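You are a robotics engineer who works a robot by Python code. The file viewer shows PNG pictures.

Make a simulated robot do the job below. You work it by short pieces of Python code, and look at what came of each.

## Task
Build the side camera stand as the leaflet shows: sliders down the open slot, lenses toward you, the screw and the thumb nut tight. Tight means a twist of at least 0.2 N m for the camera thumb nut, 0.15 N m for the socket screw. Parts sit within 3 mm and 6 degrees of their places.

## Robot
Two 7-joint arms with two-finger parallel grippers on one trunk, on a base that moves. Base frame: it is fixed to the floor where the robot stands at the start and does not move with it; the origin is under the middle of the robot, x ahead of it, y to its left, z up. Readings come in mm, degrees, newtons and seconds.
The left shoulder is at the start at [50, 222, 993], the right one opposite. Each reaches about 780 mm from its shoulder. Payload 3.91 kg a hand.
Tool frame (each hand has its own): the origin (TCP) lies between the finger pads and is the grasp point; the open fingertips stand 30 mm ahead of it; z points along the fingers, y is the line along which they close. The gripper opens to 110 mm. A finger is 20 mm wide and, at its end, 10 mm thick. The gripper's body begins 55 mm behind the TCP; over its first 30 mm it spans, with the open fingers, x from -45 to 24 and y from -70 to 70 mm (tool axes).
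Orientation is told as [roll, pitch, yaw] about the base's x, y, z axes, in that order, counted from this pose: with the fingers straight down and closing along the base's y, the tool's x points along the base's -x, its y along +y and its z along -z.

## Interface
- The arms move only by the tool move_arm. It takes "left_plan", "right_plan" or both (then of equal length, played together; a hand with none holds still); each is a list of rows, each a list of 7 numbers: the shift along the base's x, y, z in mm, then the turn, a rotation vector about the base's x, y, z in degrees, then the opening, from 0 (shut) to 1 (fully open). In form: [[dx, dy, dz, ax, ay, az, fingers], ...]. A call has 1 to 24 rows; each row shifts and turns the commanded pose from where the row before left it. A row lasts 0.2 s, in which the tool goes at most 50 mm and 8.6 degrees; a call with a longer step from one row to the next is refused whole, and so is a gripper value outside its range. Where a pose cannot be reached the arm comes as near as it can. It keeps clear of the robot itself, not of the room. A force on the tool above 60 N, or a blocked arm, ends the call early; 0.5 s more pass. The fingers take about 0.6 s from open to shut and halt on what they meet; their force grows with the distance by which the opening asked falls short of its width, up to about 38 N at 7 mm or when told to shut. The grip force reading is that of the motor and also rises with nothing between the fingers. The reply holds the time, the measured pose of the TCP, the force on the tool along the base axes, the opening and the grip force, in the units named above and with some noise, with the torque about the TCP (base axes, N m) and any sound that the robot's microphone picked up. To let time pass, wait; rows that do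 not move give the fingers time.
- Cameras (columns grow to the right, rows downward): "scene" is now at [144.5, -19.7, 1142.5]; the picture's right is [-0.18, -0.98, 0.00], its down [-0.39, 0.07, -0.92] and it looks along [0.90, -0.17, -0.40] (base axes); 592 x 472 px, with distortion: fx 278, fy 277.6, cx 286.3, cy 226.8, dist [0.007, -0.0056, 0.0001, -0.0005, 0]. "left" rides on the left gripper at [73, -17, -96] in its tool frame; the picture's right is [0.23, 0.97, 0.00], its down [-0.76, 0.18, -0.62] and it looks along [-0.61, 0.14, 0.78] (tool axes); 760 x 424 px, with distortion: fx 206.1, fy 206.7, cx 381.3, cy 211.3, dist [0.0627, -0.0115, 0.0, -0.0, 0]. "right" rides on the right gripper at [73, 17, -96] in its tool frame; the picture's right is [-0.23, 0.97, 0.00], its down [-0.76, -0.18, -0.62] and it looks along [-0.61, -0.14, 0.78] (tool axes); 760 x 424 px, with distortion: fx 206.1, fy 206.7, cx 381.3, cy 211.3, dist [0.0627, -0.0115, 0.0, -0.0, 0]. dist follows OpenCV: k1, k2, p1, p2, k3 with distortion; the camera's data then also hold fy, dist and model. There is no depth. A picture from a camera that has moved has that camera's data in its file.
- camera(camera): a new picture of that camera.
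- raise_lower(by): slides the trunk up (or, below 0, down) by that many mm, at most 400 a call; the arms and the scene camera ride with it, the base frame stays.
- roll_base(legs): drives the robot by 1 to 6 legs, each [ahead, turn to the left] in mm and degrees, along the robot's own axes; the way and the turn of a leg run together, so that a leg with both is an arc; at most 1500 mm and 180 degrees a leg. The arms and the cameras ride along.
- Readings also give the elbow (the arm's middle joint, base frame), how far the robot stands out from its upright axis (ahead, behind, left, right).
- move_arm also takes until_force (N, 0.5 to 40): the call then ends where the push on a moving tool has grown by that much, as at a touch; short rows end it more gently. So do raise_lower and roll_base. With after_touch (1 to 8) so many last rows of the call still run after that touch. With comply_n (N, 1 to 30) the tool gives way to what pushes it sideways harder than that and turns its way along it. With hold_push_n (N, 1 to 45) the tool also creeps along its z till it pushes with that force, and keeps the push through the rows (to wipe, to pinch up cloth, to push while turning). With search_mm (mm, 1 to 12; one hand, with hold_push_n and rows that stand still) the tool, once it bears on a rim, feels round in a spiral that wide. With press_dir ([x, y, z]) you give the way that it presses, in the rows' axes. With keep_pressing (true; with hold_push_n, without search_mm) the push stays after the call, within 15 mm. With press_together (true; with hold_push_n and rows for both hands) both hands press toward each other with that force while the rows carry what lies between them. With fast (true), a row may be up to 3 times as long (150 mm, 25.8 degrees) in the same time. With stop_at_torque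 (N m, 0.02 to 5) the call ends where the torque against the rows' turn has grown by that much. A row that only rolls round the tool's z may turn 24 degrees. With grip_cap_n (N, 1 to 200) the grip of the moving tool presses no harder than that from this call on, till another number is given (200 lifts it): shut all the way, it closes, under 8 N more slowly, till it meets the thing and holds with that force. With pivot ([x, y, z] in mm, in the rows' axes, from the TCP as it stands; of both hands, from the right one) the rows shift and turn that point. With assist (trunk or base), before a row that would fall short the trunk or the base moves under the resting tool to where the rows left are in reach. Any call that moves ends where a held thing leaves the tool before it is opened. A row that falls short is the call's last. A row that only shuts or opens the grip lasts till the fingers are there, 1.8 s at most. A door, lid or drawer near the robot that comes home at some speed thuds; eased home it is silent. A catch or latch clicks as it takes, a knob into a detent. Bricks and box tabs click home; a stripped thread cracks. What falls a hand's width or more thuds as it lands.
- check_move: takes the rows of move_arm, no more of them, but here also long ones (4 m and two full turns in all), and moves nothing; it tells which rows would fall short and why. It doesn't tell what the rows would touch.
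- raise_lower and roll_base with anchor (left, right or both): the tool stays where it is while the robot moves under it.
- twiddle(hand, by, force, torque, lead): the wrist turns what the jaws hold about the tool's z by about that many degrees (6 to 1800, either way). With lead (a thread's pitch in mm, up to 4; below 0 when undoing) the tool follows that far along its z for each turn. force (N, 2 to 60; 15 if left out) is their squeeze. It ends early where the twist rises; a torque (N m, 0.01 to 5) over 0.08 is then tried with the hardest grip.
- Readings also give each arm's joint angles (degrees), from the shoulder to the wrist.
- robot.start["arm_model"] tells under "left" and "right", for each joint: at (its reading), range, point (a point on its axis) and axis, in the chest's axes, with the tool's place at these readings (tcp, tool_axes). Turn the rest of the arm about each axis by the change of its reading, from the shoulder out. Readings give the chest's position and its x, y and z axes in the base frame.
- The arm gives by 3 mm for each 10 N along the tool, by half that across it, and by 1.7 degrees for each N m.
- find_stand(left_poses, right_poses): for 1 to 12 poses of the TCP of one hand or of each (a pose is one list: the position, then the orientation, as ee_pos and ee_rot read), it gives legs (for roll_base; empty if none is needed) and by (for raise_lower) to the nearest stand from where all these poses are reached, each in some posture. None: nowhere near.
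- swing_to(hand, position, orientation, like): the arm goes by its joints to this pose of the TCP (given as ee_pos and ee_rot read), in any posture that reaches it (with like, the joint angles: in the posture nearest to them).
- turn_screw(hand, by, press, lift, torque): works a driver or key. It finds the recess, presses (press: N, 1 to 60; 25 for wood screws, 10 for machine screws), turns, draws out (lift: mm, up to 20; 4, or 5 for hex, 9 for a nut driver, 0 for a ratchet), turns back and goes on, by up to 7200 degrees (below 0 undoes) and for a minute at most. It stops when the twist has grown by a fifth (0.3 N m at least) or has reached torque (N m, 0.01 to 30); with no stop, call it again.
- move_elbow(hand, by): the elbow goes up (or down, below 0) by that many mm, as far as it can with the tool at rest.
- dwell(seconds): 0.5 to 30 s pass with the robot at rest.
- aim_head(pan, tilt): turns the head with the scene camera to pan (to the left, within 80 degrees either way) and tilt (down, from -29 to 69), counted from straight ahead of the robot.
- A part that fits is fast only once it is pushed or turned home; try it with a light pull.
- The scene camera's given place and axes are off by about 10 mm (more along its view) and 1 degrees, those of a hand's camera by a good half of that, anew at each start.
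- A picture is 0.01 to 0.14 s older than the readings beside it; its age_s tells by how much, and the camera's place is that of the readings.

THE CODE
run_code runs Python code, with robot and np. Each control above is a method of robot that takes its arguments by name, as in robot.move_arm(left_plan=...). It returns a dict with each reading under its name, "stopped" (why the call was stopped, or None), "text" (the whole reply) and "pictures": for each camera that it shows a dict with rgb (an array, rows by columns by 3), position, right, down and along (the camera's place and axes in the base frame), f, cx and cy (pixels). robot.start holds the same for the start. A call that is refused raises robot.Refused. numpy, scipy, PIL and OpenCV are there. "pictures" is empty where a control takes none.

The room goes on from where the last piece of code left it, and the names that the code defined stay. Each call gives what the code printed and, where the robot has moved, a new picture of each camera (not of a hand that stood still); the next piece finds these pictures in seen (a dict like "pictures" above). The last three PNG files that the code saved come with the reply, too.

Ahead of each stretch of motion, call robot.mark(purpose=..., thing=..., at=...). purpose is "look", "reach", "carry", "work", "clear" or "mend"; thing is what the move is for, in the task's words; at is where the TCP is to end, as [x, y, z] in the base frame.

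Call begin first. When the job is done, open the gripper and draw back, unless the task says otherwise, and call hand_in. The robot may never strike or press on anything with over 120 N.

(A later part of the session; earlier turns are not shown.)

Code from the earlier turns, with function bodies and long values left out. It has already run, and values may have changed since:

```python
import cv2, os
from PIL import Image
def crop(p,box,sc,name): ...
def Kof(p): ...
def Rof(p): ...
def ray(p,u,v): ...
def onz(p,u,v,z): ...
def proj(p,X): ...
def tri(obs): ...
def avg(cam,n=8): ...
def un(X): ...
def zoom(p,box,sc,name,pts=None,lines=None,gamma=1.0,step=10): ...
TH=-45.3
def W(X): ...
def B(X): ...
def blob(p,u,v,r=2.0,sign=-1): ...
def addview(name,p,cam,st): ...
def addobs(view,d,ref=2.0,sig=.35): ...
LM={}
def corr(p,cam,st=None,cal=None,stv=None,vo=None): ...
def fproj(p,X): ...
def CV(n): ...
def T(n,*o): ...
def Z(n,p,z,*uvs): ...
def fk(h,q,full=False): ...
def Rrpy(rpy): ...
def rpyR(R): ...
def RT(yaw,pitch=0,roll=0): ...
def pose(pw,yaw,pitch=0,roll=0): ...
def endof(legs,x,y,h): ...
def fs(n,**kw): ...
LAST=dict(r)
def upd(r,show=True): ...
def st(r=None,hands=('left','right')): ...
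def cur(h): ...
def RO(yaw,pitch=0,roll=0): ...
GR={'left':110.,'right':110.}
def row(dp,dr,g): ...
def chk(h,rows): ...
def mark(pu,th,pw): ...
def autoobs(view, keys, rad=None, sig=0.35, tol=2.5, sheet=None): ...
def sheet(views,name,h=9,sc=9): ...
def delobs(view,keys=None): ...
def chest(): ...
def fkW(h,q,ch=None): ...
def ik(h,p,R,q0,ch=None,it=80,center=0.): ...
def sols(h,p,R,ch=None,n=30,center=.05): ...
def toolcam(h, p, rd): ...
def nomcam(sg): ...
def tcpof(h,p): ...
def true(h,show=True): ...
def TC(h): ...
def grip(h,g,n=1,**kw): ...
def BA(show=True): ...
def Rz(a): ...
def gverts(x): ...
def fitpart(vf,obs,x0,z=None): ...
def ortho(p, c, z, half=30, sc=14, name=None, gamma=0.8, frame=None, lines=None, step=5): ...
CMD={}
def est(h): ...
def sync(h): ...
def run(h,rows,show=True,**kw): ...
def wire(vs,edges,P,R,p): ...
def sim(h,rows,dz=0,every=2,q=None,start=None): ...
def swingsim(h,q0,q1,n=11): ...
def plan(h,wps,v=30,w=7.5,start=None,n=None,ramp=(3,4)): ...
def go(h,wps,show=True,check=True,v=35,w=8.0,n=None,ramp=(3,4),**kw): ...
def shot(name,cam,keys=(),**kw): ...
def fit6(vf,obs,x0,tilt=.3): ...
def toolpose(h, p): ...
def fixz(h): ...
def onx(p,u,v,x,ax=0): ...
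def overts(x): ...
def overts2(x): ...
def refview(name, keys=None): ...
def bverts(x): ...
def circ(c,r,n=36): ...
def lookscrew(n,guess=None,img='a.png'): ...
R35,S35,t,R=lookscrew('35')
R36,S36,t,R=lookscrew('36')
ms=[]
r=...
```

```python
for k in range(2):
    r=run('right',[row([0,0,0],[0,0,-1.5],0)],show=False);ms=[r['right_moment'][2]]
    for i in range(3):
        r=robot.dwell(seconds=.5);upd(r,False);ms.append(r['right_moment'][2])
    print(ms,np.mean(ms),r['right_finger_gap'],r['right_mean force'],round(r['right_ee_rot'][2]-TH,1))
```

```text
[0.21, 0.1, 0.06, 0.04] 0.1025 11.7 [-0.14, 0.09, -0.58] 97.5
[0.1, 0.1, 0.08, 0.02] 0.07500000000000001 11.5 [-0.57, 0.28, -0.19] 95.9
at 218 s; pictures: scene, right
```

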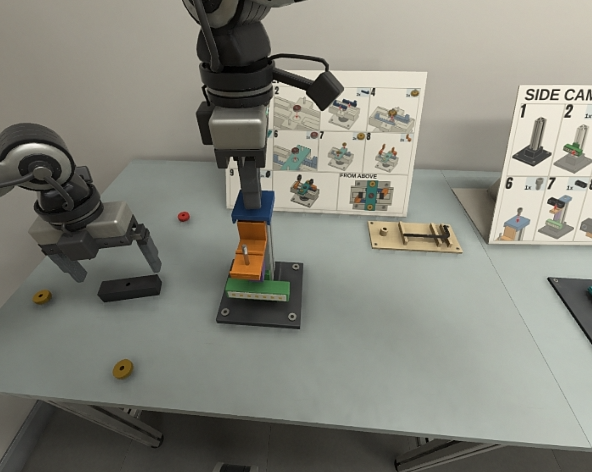

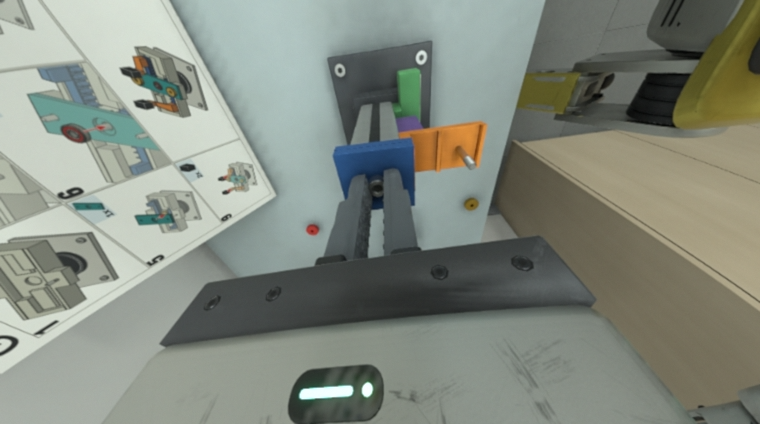

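```python
R37,S37,t,R=lookscrew('37')
def hexang(p,z):
    u,v=blob(p,377.3,188.8,6);c=W(onz(p,u,v,z));out=[]
    g=p['rgb'].astype(np.float32).mean(2);a=np.linspace(0,2*np.pi,120,endpoint=False);rs=np.linspace(1.8,4.6,29)
    X=np.array([[c+r_*np.array([np.cos(b),np.sin(b),0]) for r_ in rs] for b in a]);uv=fproj(p,B(X.reshape(-1,3))).reshape(120,29,2).astype(np.float32)
    im=cv2.remap(g,uv[...,0],uv[...,1],cv2.INTER_LANCZOS4);n=(im-im[:,:1])/(im[:,-1:]-im[:,:1]);rad=rs[0]+(1-n).clip(0,1).sum(1)*.1
    h=[(rad*np.exp(1j*k*a)).mean() for k in(4,5,6,7,8)];print(c,'amp',np.abs(h).round(3)*100,'corner at',np.degrees(np.angle(h[2]))/6%60);return c
ims=[]
for p,z in((R35,1036.1),(R36,1033.1),(R37,1033.1)):
    c=hexang(p,z);ims.append(ortho(p,c,z,10,24,gamma=.5))
Image.fromarray(np.hstack(ims)).save('b.png')
```

```text
skip 37right pBL
37right [-0.1   0.23  0.43] [ 0.13 -0.04  0.07] rms 0.06789227962084207
37scene [ 0.06 -0.02  0.06] [ 0.01  0.01 -0.  ] rms 0.0385211202243957
tool [ 720.77  734.22 1055.72] [ 0.96 -0.29 95.96]
[ 720.33  733.95 1036.1 ] amp [1.1 2.6 0.7 0.7 0.5] corner at 13.424562686321174
[ 720.17  732.93 1033.1 ] amp [3.2 3.  1.3 2.4 2.5] corner at 26.864654349107152
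[ 720.15  733.06 1033.1 ] amp [6.  2.7 6.5 1.2 1.5] corner at 21.276457799196983
at 218 s; pictures: a.png, b.png
```

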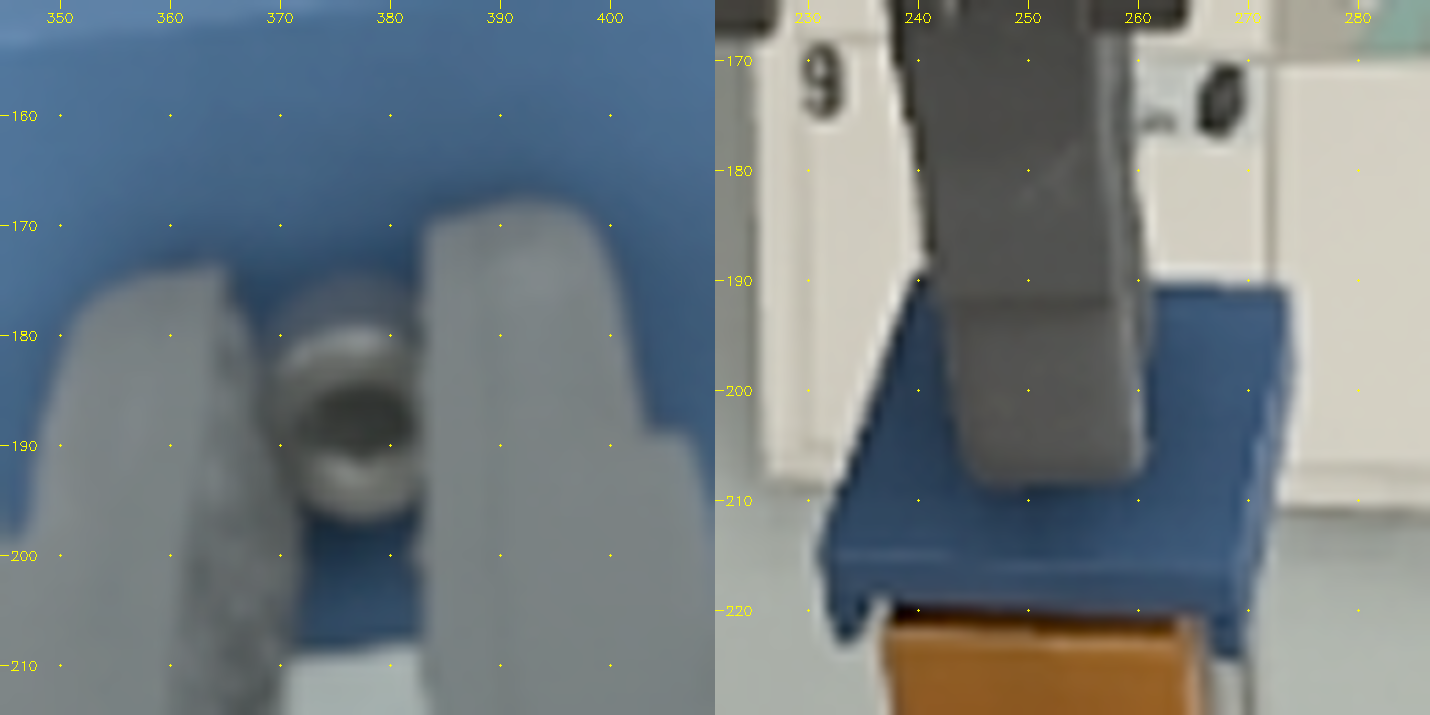

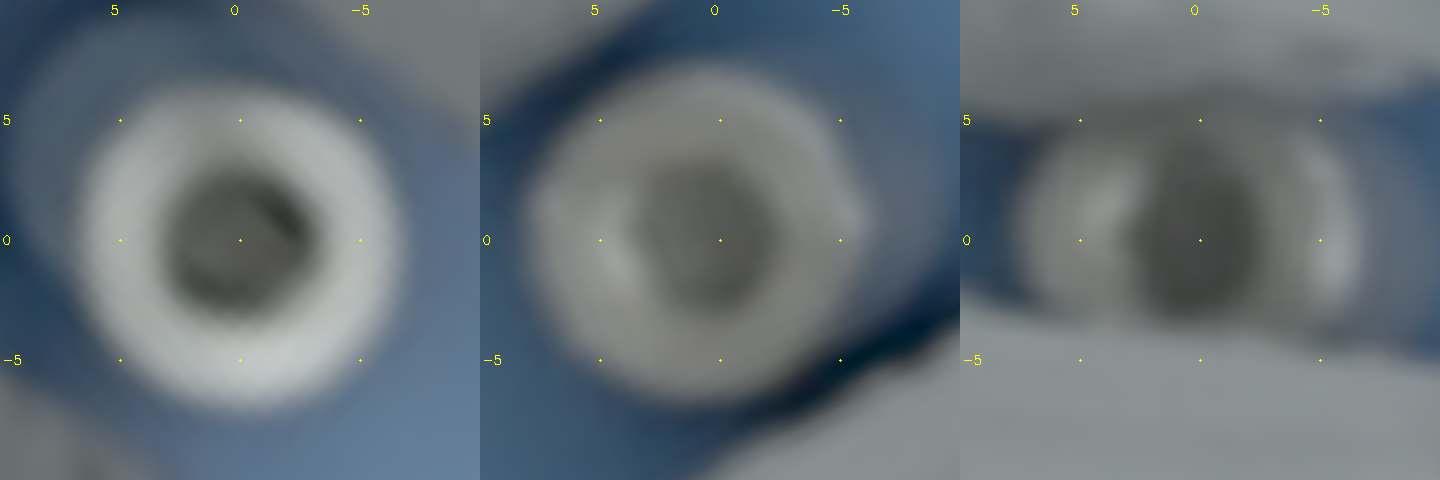

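```python
r=run('right',[row([0,0,0],[0,0,-3],0)]*7,stop_at_torque=0.22);sync('right')
```

```text
t 221.2 stopped None base [314.29 665.49] 0.6 chest [ 314.22  665.42 1144.7 ] {"right joints allow a turn about the tool's z of": [20.0, -350.0]}
  r p [ 720.1   735.35 1057.2 ] rpy [ 0.8 -0.1 74.9] F [ 0.14  0.57 -0.1 ] M [ 0.   -0.04  0.15] gap 11.6 38.1 
     q [ 128.5   -3.4 -118.4   81.2  -44.1   72.3  172.6] el [ 604.33  481.6  1320.8 ]
     cmd [ 720.42  734.69 1056.65] [ 0.82 -0.02 74.75] read-cmd [-0.33  0.67  0.55] cam-cmd [-0.5   0.6  -0.66] [ 0.07 -0.05  0.2 ]
at 221 s; pictures: scene, right
```

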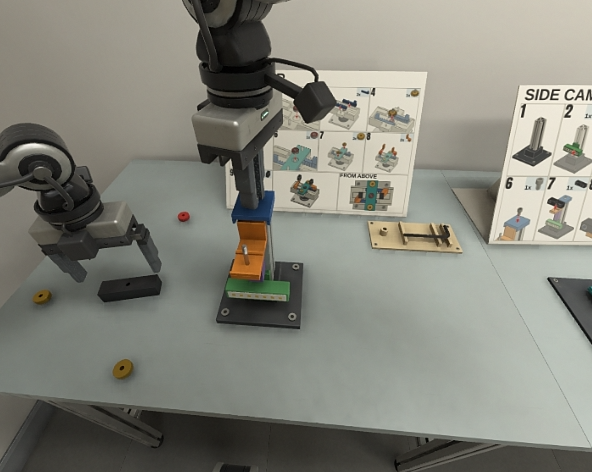

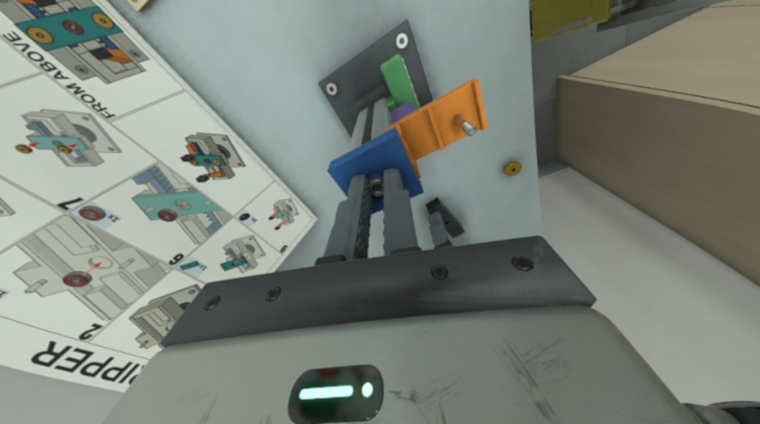

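```python
R38=shot('38right','right',['pBR','pFR','nA'],tol=3);R38=refview('38right')
mark("clear","socket screw",[680,470,1095])
r=grip('right',28,show=False)
r=go('right',[([720.4,733,1085],RO(76),34,14),([680,470,1095],RO(150),50,35)],ramp=(2,4))
S39=shot('39scene','scene',['pFL','pFR','pBR','nA','red','bFL','bFR']);S39=refview('39scene')
L39=shot('39left','left',['cam','nB','pBL','pBR'],tol=4);L39=refview('39left')
Image.fromarray(np.hstack([zoom(R37,(400,105,500,190),7,None),zoom(R38,(400,70,500,155),7,None)])).save('a.png')
zoom(S39,(215,180,290,290),9,'b.png',gamma=.8)
zoom(L39,(300,95,445,195),9,'c.png',gamma=.55)
```

```text
38right [ 0.66 -0.44  0.41] [-0.1  -0.07  0.05] rms 0.08179720686822829
every row is in reach
t 225.7 stopped None base [314.29 665.49] 0.6 chest [ 315.56  667.05 1145.  ] {"right joints allow a turn about the tool's z of": [90.0, -270.0]}
  r p [ 681.53  470.05 1096.5 ] rpy [ -0.2  -0.1 149.7] F [ 0.36 -0.49 -0.2 ] M [-0.    0.04 -0.01] gap 50.7 0.0 
     q [ 133.9   50.3 -114.   115.6  -61.    89.    90.1] el [ 521.29  229.5  1280.6 ]
     cmd [ 680.  470. 1095.] [  0.   0. 150.] read-cmd [1.53 0.05 1.5 ] cam-cmd [ 0.36 -0.31 -0.66] [ 0.12 -0.07 -0.14]
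39scene [ 0.01 -0.08 -0.04] [ 0.01  0.   -0.01] rms 0.049710134879162274
39left [-0.23 -0.42  0.11] [0.02 0.03 0.02] rms 0.09186899264419536
at 226 s; pictures: scene, right, a.png, b.png, c.png
```

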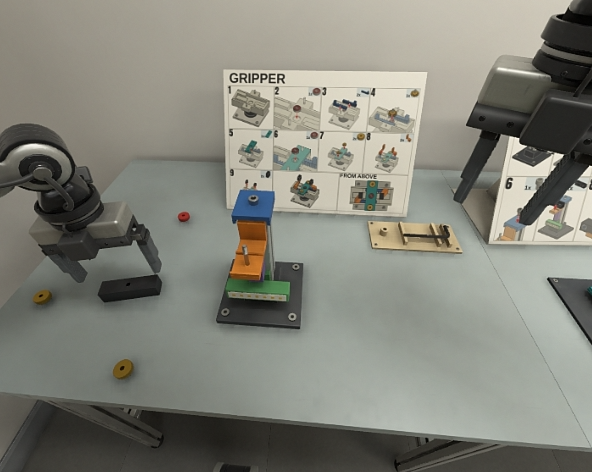

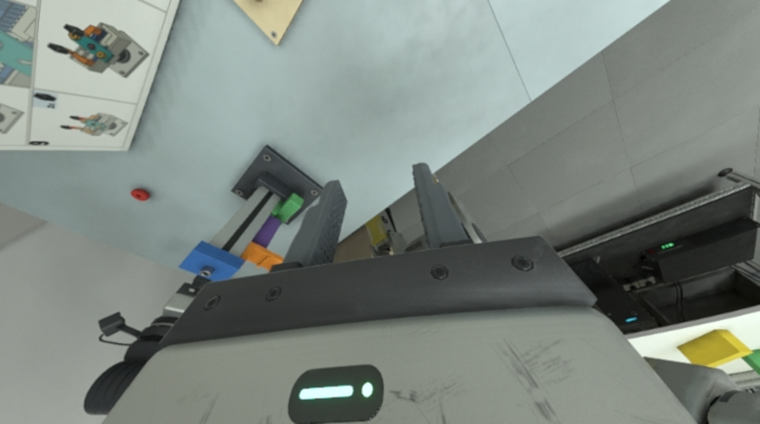

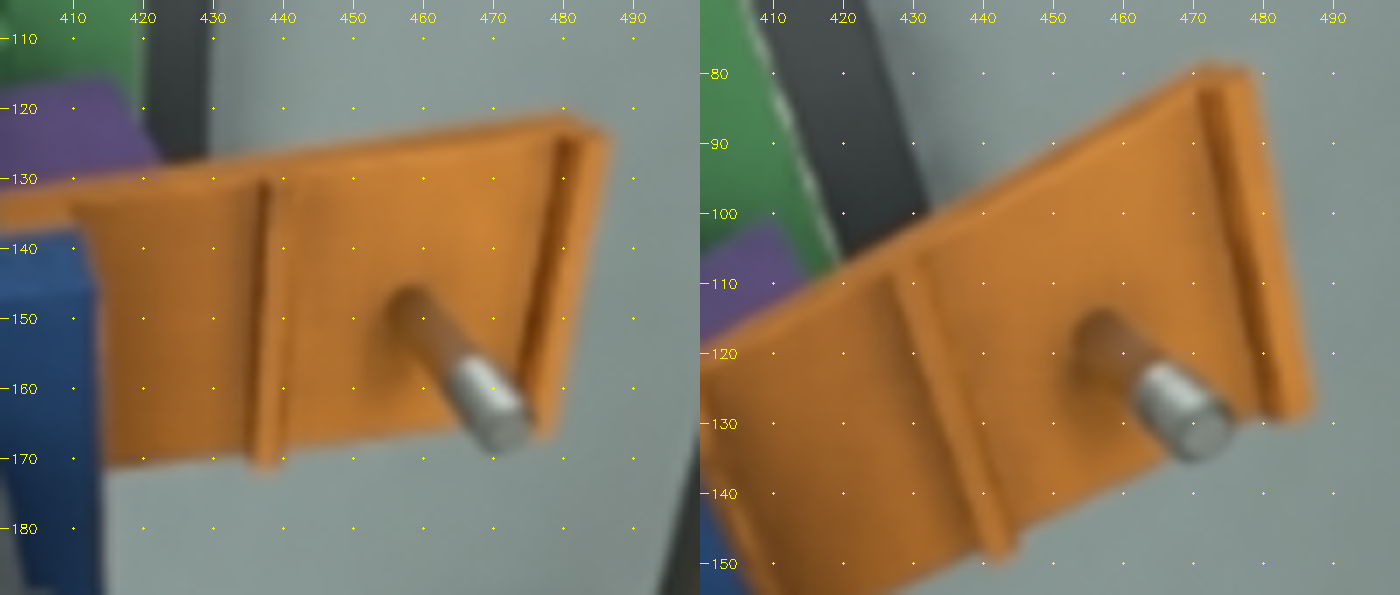

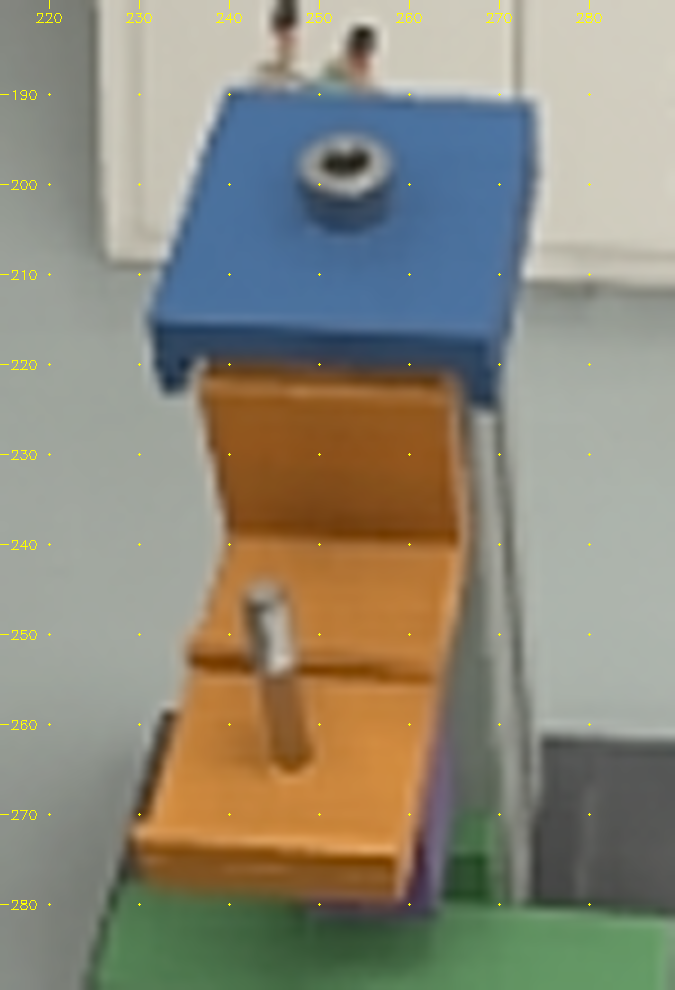

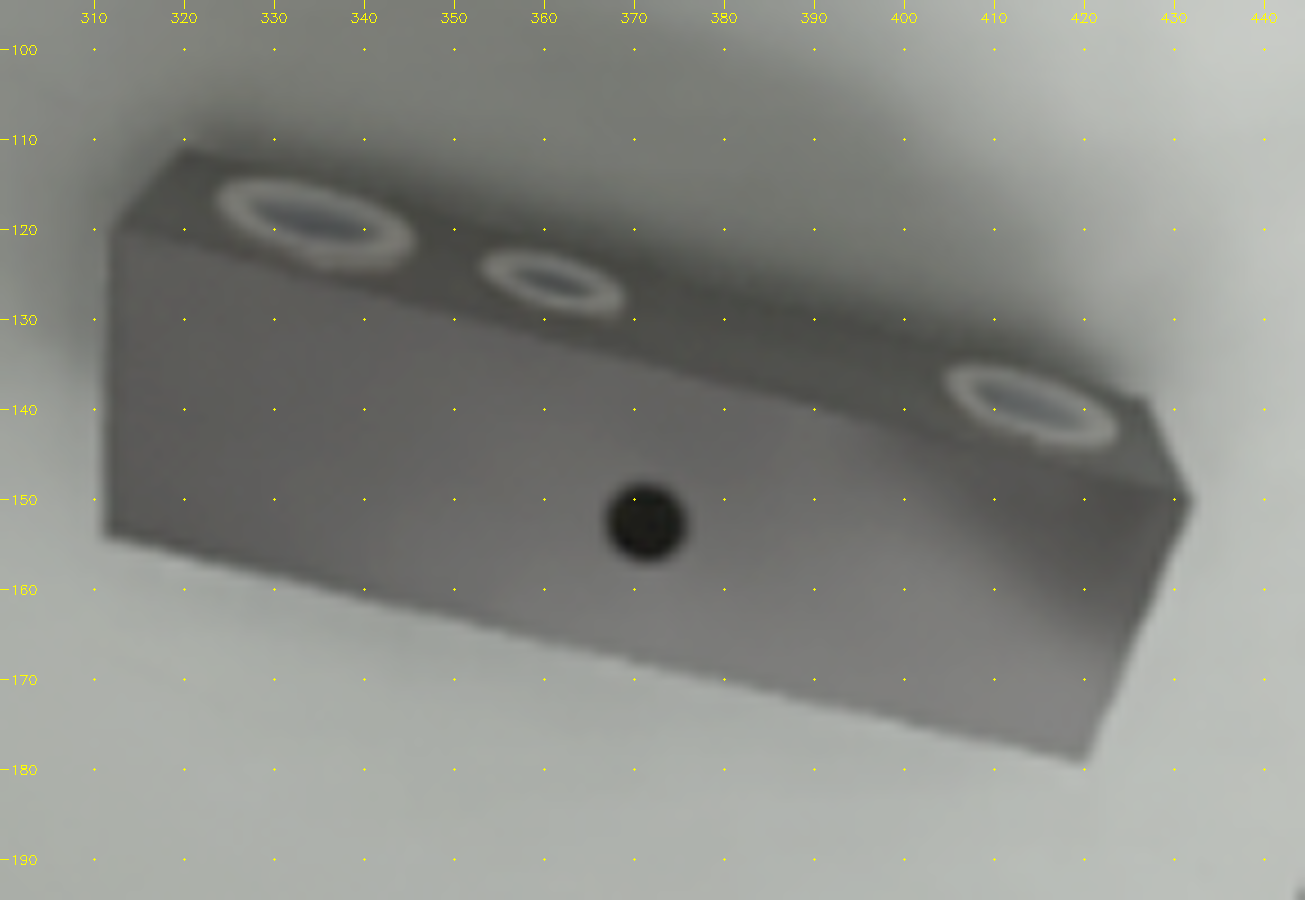

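```python
print('screw head',onx(S39,252.9,197.7,720.75))
stud=T('stud top',(R37,471.7,166.2),(R38,471,132),(S39,243.6,245.2))
sb=T('stud base',(R37,458.3,148.2),(R38,456.5,116.7),(S39,246.8,263.5))
rr=T('rib FR',(R37,487,123.6),(R38,478.3,79.2),(S39,259,274.3));rl=T('rib FL',(R37,478.5,167),(R38,487.7,128.8),(S39,229,272.3))
print('bracket yaw',np.degrees(np.arctan2(-(rl-rr)[0],(rl-rr)[1])))
Image.fromarray(np.hstack([ortho(p,[650,734],rr[2],25,14) for p in(R37,R38)])).save('a.png')
cz=W(LM['cam'])[2]
a=Z('cam',L39,cz,(311.7,120),(432.2,150.2),(420.3,179.5),(310.7,154.3),(371.4,152.6));v1=a[0]-a[1]+a[3]-a[2];cyaw=np.degrees(np.arctan2(v1[1],v1[0]))-90
print(a[:4].mean(0),cyaw,np.linalg.norm(v1)/2,np.linalg.norm(a[0]-a[3]+a[1]-a[2])/2,'hole dia',np.linalg.norm(onz(L39,366.8,152.6,cz)-onz(L39,376,152.6,cz)))
t,R=toolpose('left',L39);print(t,rpyR(R),t-CMD['left'][0]);print([W(onz(L39,426.7,138.8,z)) for z in(819,821,823)])
```

```text
screw head [ 720.75  734.15 1032.71]
stud top [ 650.96  734.58 1017.12] [0.58 0.26 0.37]
stud base [650.47 734.47 982.82] [0.25 0.22 0.43]
rib FR [632.43 716.12 987.01] [0.43 0.34 0.12]
rib FL [632.42 752.63 987.28] [0.53 0.36 0.19]
bracket yaw 0.01511331228330694
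cam [[695.4, 1021.0, 845.8], [718.1, 928.6, 845.8], [691.4, 921.8, 845.8], [669.1, 1014.8, 845.8], [693.7, 971.5, 845.8]]
[693.5  971.56 845.81] 13.62375880940614 95.45464488097528 27.33411280660452 hole dia 7.539404651504732
[693.22 970.42 910.37] [   0.02   -0.12 -166.56] [-0.44 -1.01 -1.63]
[array([717.78, 928.4 , 819.  ]), array([718.21, 929.11, 821.  ]), array([718.65, 929.81, 823.  ])]
at 226 s; pictures: a.png
```

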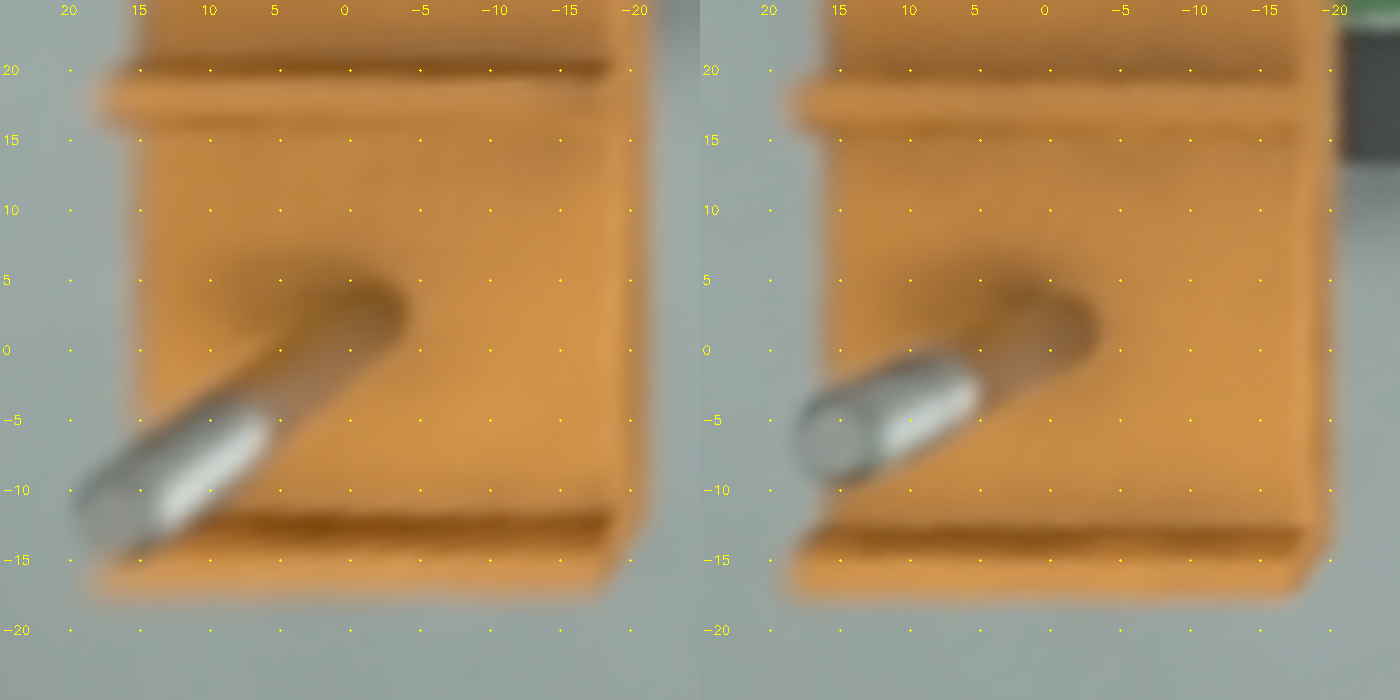

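```python
tg=np.array([693.6,971.5,853.8])+[.3,.6,1.2];Rc=RO(193.8)
mark("reach","black camera",tg)
r=go('left',[(tg+[0,0,30],Rc,110,16),(tg,None,110,9)],ramp=(2,3))
r=grip('left',0,grip_cap_n=200)
L40=shot('40left','left')
assert 90<LAST['left_finger_gap']<98
hov=np.array([650.8,734.6,1017.1+34+9])
mark("carry","black camera",[650.8,734.4,1017])
wp=[(tg+[0,0,25],None,0,12),([684,945,1000],RO(115),0,35),([660,815,1085],RO(30),0,35),(hov+[0,14,20],RO(0),0,25),(hov,None,0,10)]
qq=sim('left',plan('left',wp),every=5)
r=go('left',wp,ramp=(2,3))
L41=shot('41left','left',['pFL','pFR','nA','nB','red','bFL'],tol=3.5);sheet(['41left'],'b.png',h=12,sc=7)
S41=shot('41scene','scene',['pFL','pFR','pBR','nA','nB','bFL','bFR'])
zoom(L41,(280,100,480,240),7,'a.png',gamma=.6);zoom(S41,(170,150,320,300),7,'c.png',gamma=.7)
```

```text
every row is in reach
t 227.3 stopped None base [314.29 665.49] 0.6 chest [ 315.56  666.91 1145.  ] {"left joints allow a turn about the tool's z of": [230.0, -110.0]}
  l p [694.82 971.26 852.4 ] rpy [  -0.1   -0.1 -166.3] F [-0.42 -0.43 -0.4 ] M [-0.01 -0.01  0.02] gap 110.1 0.0 
     q [  80.4   67.7  -98.8  112.7 -100.4   75.3   59.6] el [ 488.35 1157.7  1121.1 ]
     cmd [693.9 972.1 855. ] [   0.     0.  -166.2] read-cmd [ 0.92 -0.84 -2.6 ] cam-cmd [-0.42 -0.7  -1.92] [ 0.03  0.08 -0.38]
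t 228.3 stopped None base [314.29 665.49] 0.6 chest [ 315.49  666.98 1145.  ] {'left_mean force': [-0.05, 0.08, 0.34], 'right_mean force': [0.08, -0.08, -0.02], "left joints allow a turn about the tool's z of": [230.0, -110.0]}
  l p [694.39 971.11 852.5 ] rpy [  -0.1   -0.1 -166.3] F [-0.71 -0.29  1.  ] M [-0.    0.01  0.03] gap 94.9 38.2 
     q [  80.3   67.7  -98.7  112.8 -100.4   75.3   59.6] el [ 485.02 1160.3  1121.9 ]
     cmd [693.9 972.1 855. ] [   0.     0.  -166.2] read-cmd [ 0.49 -0.99 -2.5 ] cam-cmd [-0.83 -0.84 -1.82] [ 0.01  0.07 -0.4 ]
0 [694. 972. 859.] [  81.   68.  -98.  114. -100.   76.   60.] el [ 487. 1160. 1122.] err 0.0 dq 0.6 sv 0.5
5 [691. 965. 913.] [ 87.  69. -95. 117. -94.  84.  40.] el [ 484. 1163. 1137.] err 0.0 dq 7.0 sv 0.54
10 [686. 952. 970.] [ 94.  69. -91. 120. -88.  91.   5.] el [ 487. 1161. 1153.] err 0.0 dq 6.9 sv 0.59
15 [ 679.  918. 1018.] [ 99.  63. -87. 121. -81.  97. -25.] el [ 510. 1149. 1168.] err 0.0 dq 5.1 sv 0.63
20 [ 668.  861. 1055.] [102.  53. -82. 121. -75. 101. -51.] el [ 551. 1118. 1187.] err 0.0 dq 5.2 sv 0.66
25 [ 658.  799. 1084.] [103.  41. -78. 118. -71. 103. -77.] el [ 593. 1071. 1203.] err 0.0 dq 5.0 sv 0.67
30 [ 651.  739. 1067.] [100.  29. -78. 116. -74. 101. -91.] el [ 626. 1021. 1198.] err 0.0 dq 0.9 sv 0.65
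32 [ 651.  735. 1060.] [100.  28. -79. 116. -75. 100. -91.] el [ 628. 1017. 1195.] err 0.0 dq 0.3 sv 0.64
every row is in reach
t 235.4 stopped None base [314.29 665.49] 0.6 chest [ 313.65  666.83 1143.1 ] {"left joints allow a turn about the tool's z of": [80.0, -310.0]}
  l p [ 651.23  733.86 1059.4 ] rpy [-0.1  0.1 -0.2] F [ 0.85 -0.14 -1.  ] M [0.01 0.01 0.01] gap 94.9 38.0 
     q [ 99.8  28.4 -79.1 115.9 -75.2 100.  -91.2] el [ 625.5 1015.8 1191.4]
     cmd [ 650.8  734.6 1060.1] [ 0.  0. -0.] read-cmd [ 0.43 -0.74 -0.7 ] cam-cmd [ 0.52 -2.21  0.07] [-0.03  0.01 -0.23]
skip 41left bFL
at 235 s; pictures: scene, left, b.png, a.png, c.png
```

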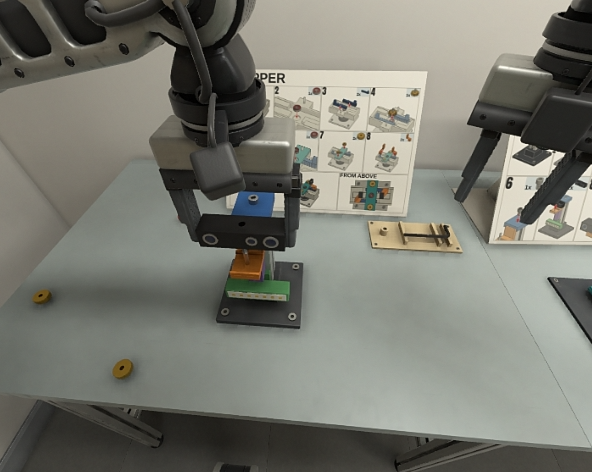

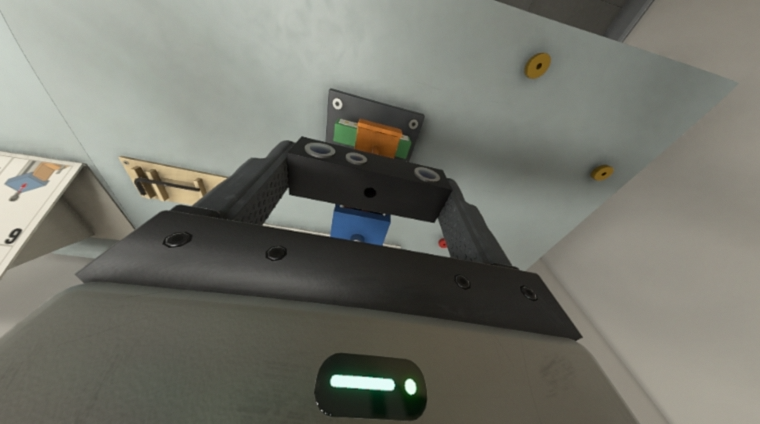

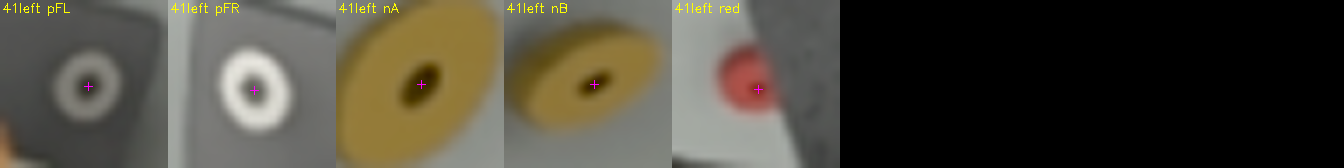

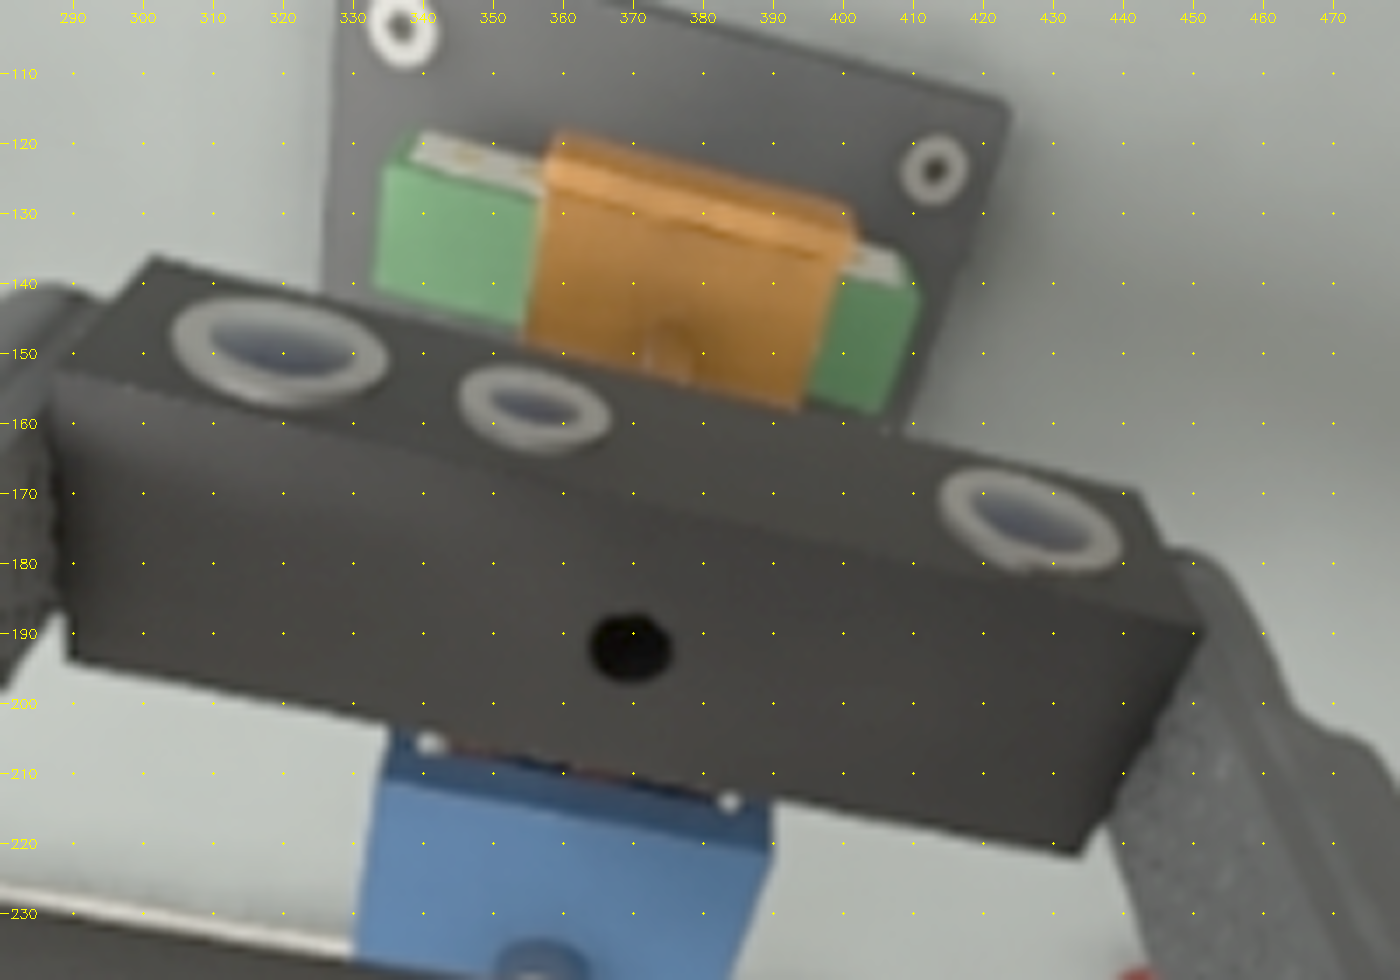

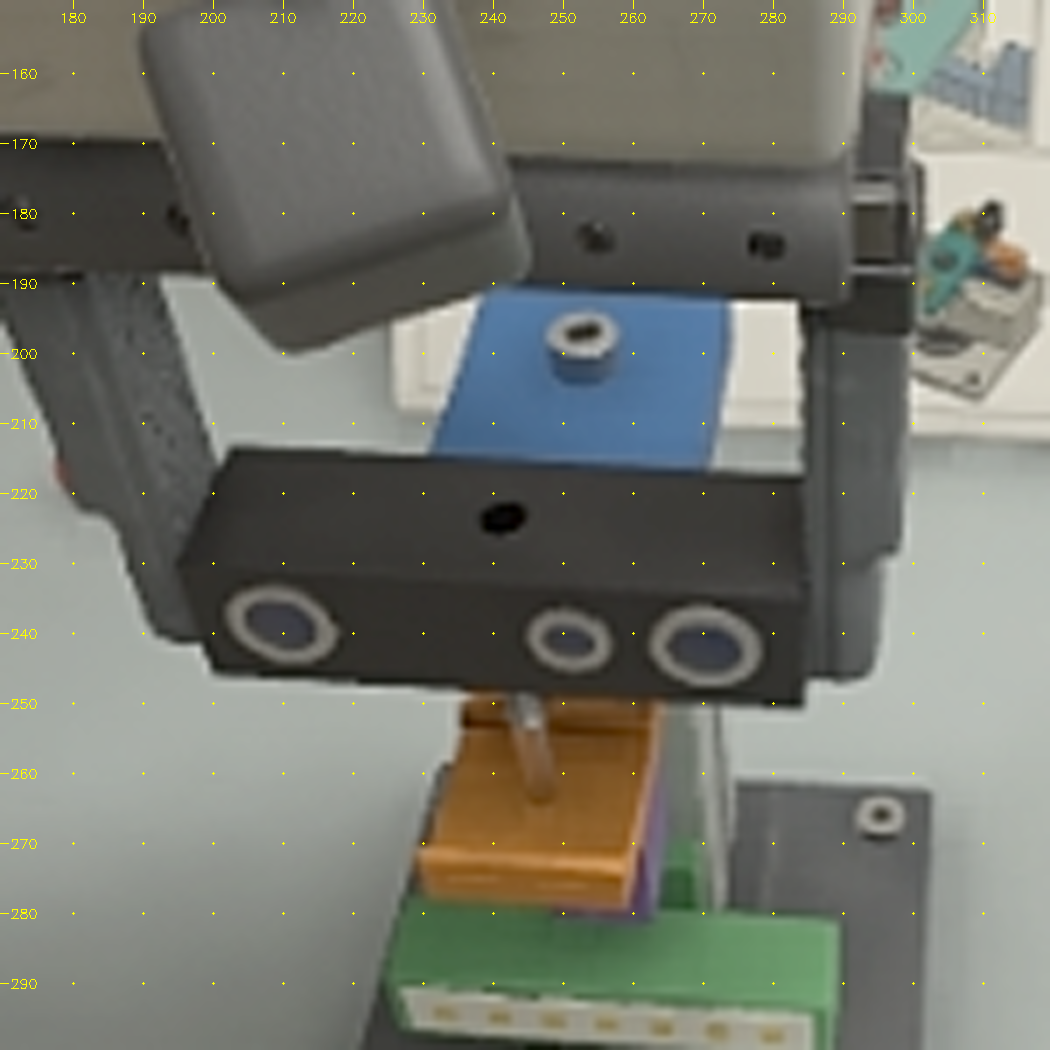

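```python
delobs('41left',['red']);L41=refview('41left');S41=refview('41scene')
t,R=toolpose('left',L41);print(t,rpyR(R))
def cverts(x):
    L,D,H=x
    return dict(tFL=[-D/2,L/2,H],tFR=[-D/2,-L/2,H],tBL=[D/2,L/2,H],tBR=[D/2,-L/2,H],bFL=[-D/2,L/2,0],bFR=[-D/2,-L/2,0],hole=[0,0,H])
cob=[(L41,dict(bFR=(301.3,135.8),bFL=(442.6,169.6),tFL=(451.8,189.7),tBL=(434,222.2),tBR=(288.7,194),hole=(369.6,192.1))),(S41,dict(tBL=(202.3,213.3),tFL=(195,230.5),bFL=(200,245.6),bFR=(284.4,250.6),hole=(241.3,223.5)))]
c3=fit6(cverts,cob,[651,734,1026,0,0,0,96,27,26],tilt=.1)
print('hole by z',W(onz(L41,369.6,192.1,t[2]-7.2)),W(onz(S41,241.3,223.5,t[2]-7.2)))
print('stud base',W(onz(L41,375.8,148,982.8)),W(onz(S41,246.7,262.6,982.8)),'ribs',W(onz(L41,357.4,122,987.1)),W(onz(L41,402.2,133.3,987.1)))
```

```text
41left [-0.04  0.53 -0.6 ] [ 0.04  0.04 -0.13] rms 0.07240211302440845
41scene [ 0.04  0.14 -0.09] [-0.    0.01 -0.  ] rms 0.03807595721119636
[ 651.2   732.77 1059.51] [-0.02  0.07 -0.36]
[ 650.9   733.26 1026.72    0.02    0.03   -0.16   94.97   27.04   25.17] rms 0.20615080968613408
hole by z [ 650.77  733.23 1052.31] [ 650.75  733.04 1052.31]
stud base [650.45 735.25 982.8 ] [651.33 735.08 982.8 ] ribs [632.16 716.56 987.1 ] [632.01 753.07 987.1 ]
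at 235 s; pictures: none, as the robot has not moved
```

```python
rows=[row([0,1.3,-1.5],[0,0,.15],0)]+[row([0,0,-2.5],[0,0,0],0)]*6+[row([0,0,-5],[0,0,0],0)]*4+[row([0,0,-1.3],[0,0,0],0)]*10
r=run('left',rows,until_force=4);fixz('left')
L42=shot('42left','left',['pFL','pFR','nA','nB'],tol=3.5);S42=shot('42scene','scene',['pFL','pFR','nA','nB','bFL','bFR']);L42=refview('42left');print(toolpose('left',L42)[0])
zoom(L42,(280,100,480,240),7,'a.png',gamma=.6);zoom(S42,(170,170,320,320),7,'c.png',gamma=.7)
rp=W(LM['red']);print(rp)
Image.fromarray(np.hstack([ortho(CV(n),rp,rp[2],25,10) for n in('7left','16right','25scene')])).save('b.png')
```

```text
t 239.8 stopped stopped in row 19 (left hand): the force on the tool changed by as much as was asked; the commanded pose now lies on the row's line, as far along as the tool got base [314.29 665.49] 0.6 chest [ 313.51  666.83 1143.1 ] {"left joints allow a turn about the tool's z of": [80.0, -300.0], 'stopped in row 19 (left hand)': "the force on the tool changed by as much as was asked; the commanded pose now lies on the row's line, as far along as the tool got"}
  l p [ 651.36  735.28 1016.  ] rpy [-0.1  0.  -0.2] F [-0.07  0.49  0.9 ] M [ 0.01 -0.01 -0.03] gap 94.9 38.3 
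     q [ 95.   29.5 -82.6 118.7 -81.4  96.5 -90.8] el [ 627.46 1020.47 1169.7 ]
     cmd [ 650.8  735.9 1010.6] [0.   0.   0.15] read-cmd [ 0.56 -0.62  5.4 ] cam-cmd [-0.56 -0.05  4.98] [-0.04  0.08 -0.53]
42left [ 0.29 -1.04  0.49] [-0.13 -0.02 -0.01] rms 0.06635997283840249
[ 650.71  734.67 1016.19]
[890.26 944.62 834.13]
at 240 s; pictures: scene, left, a.png, c.png, b.png
```

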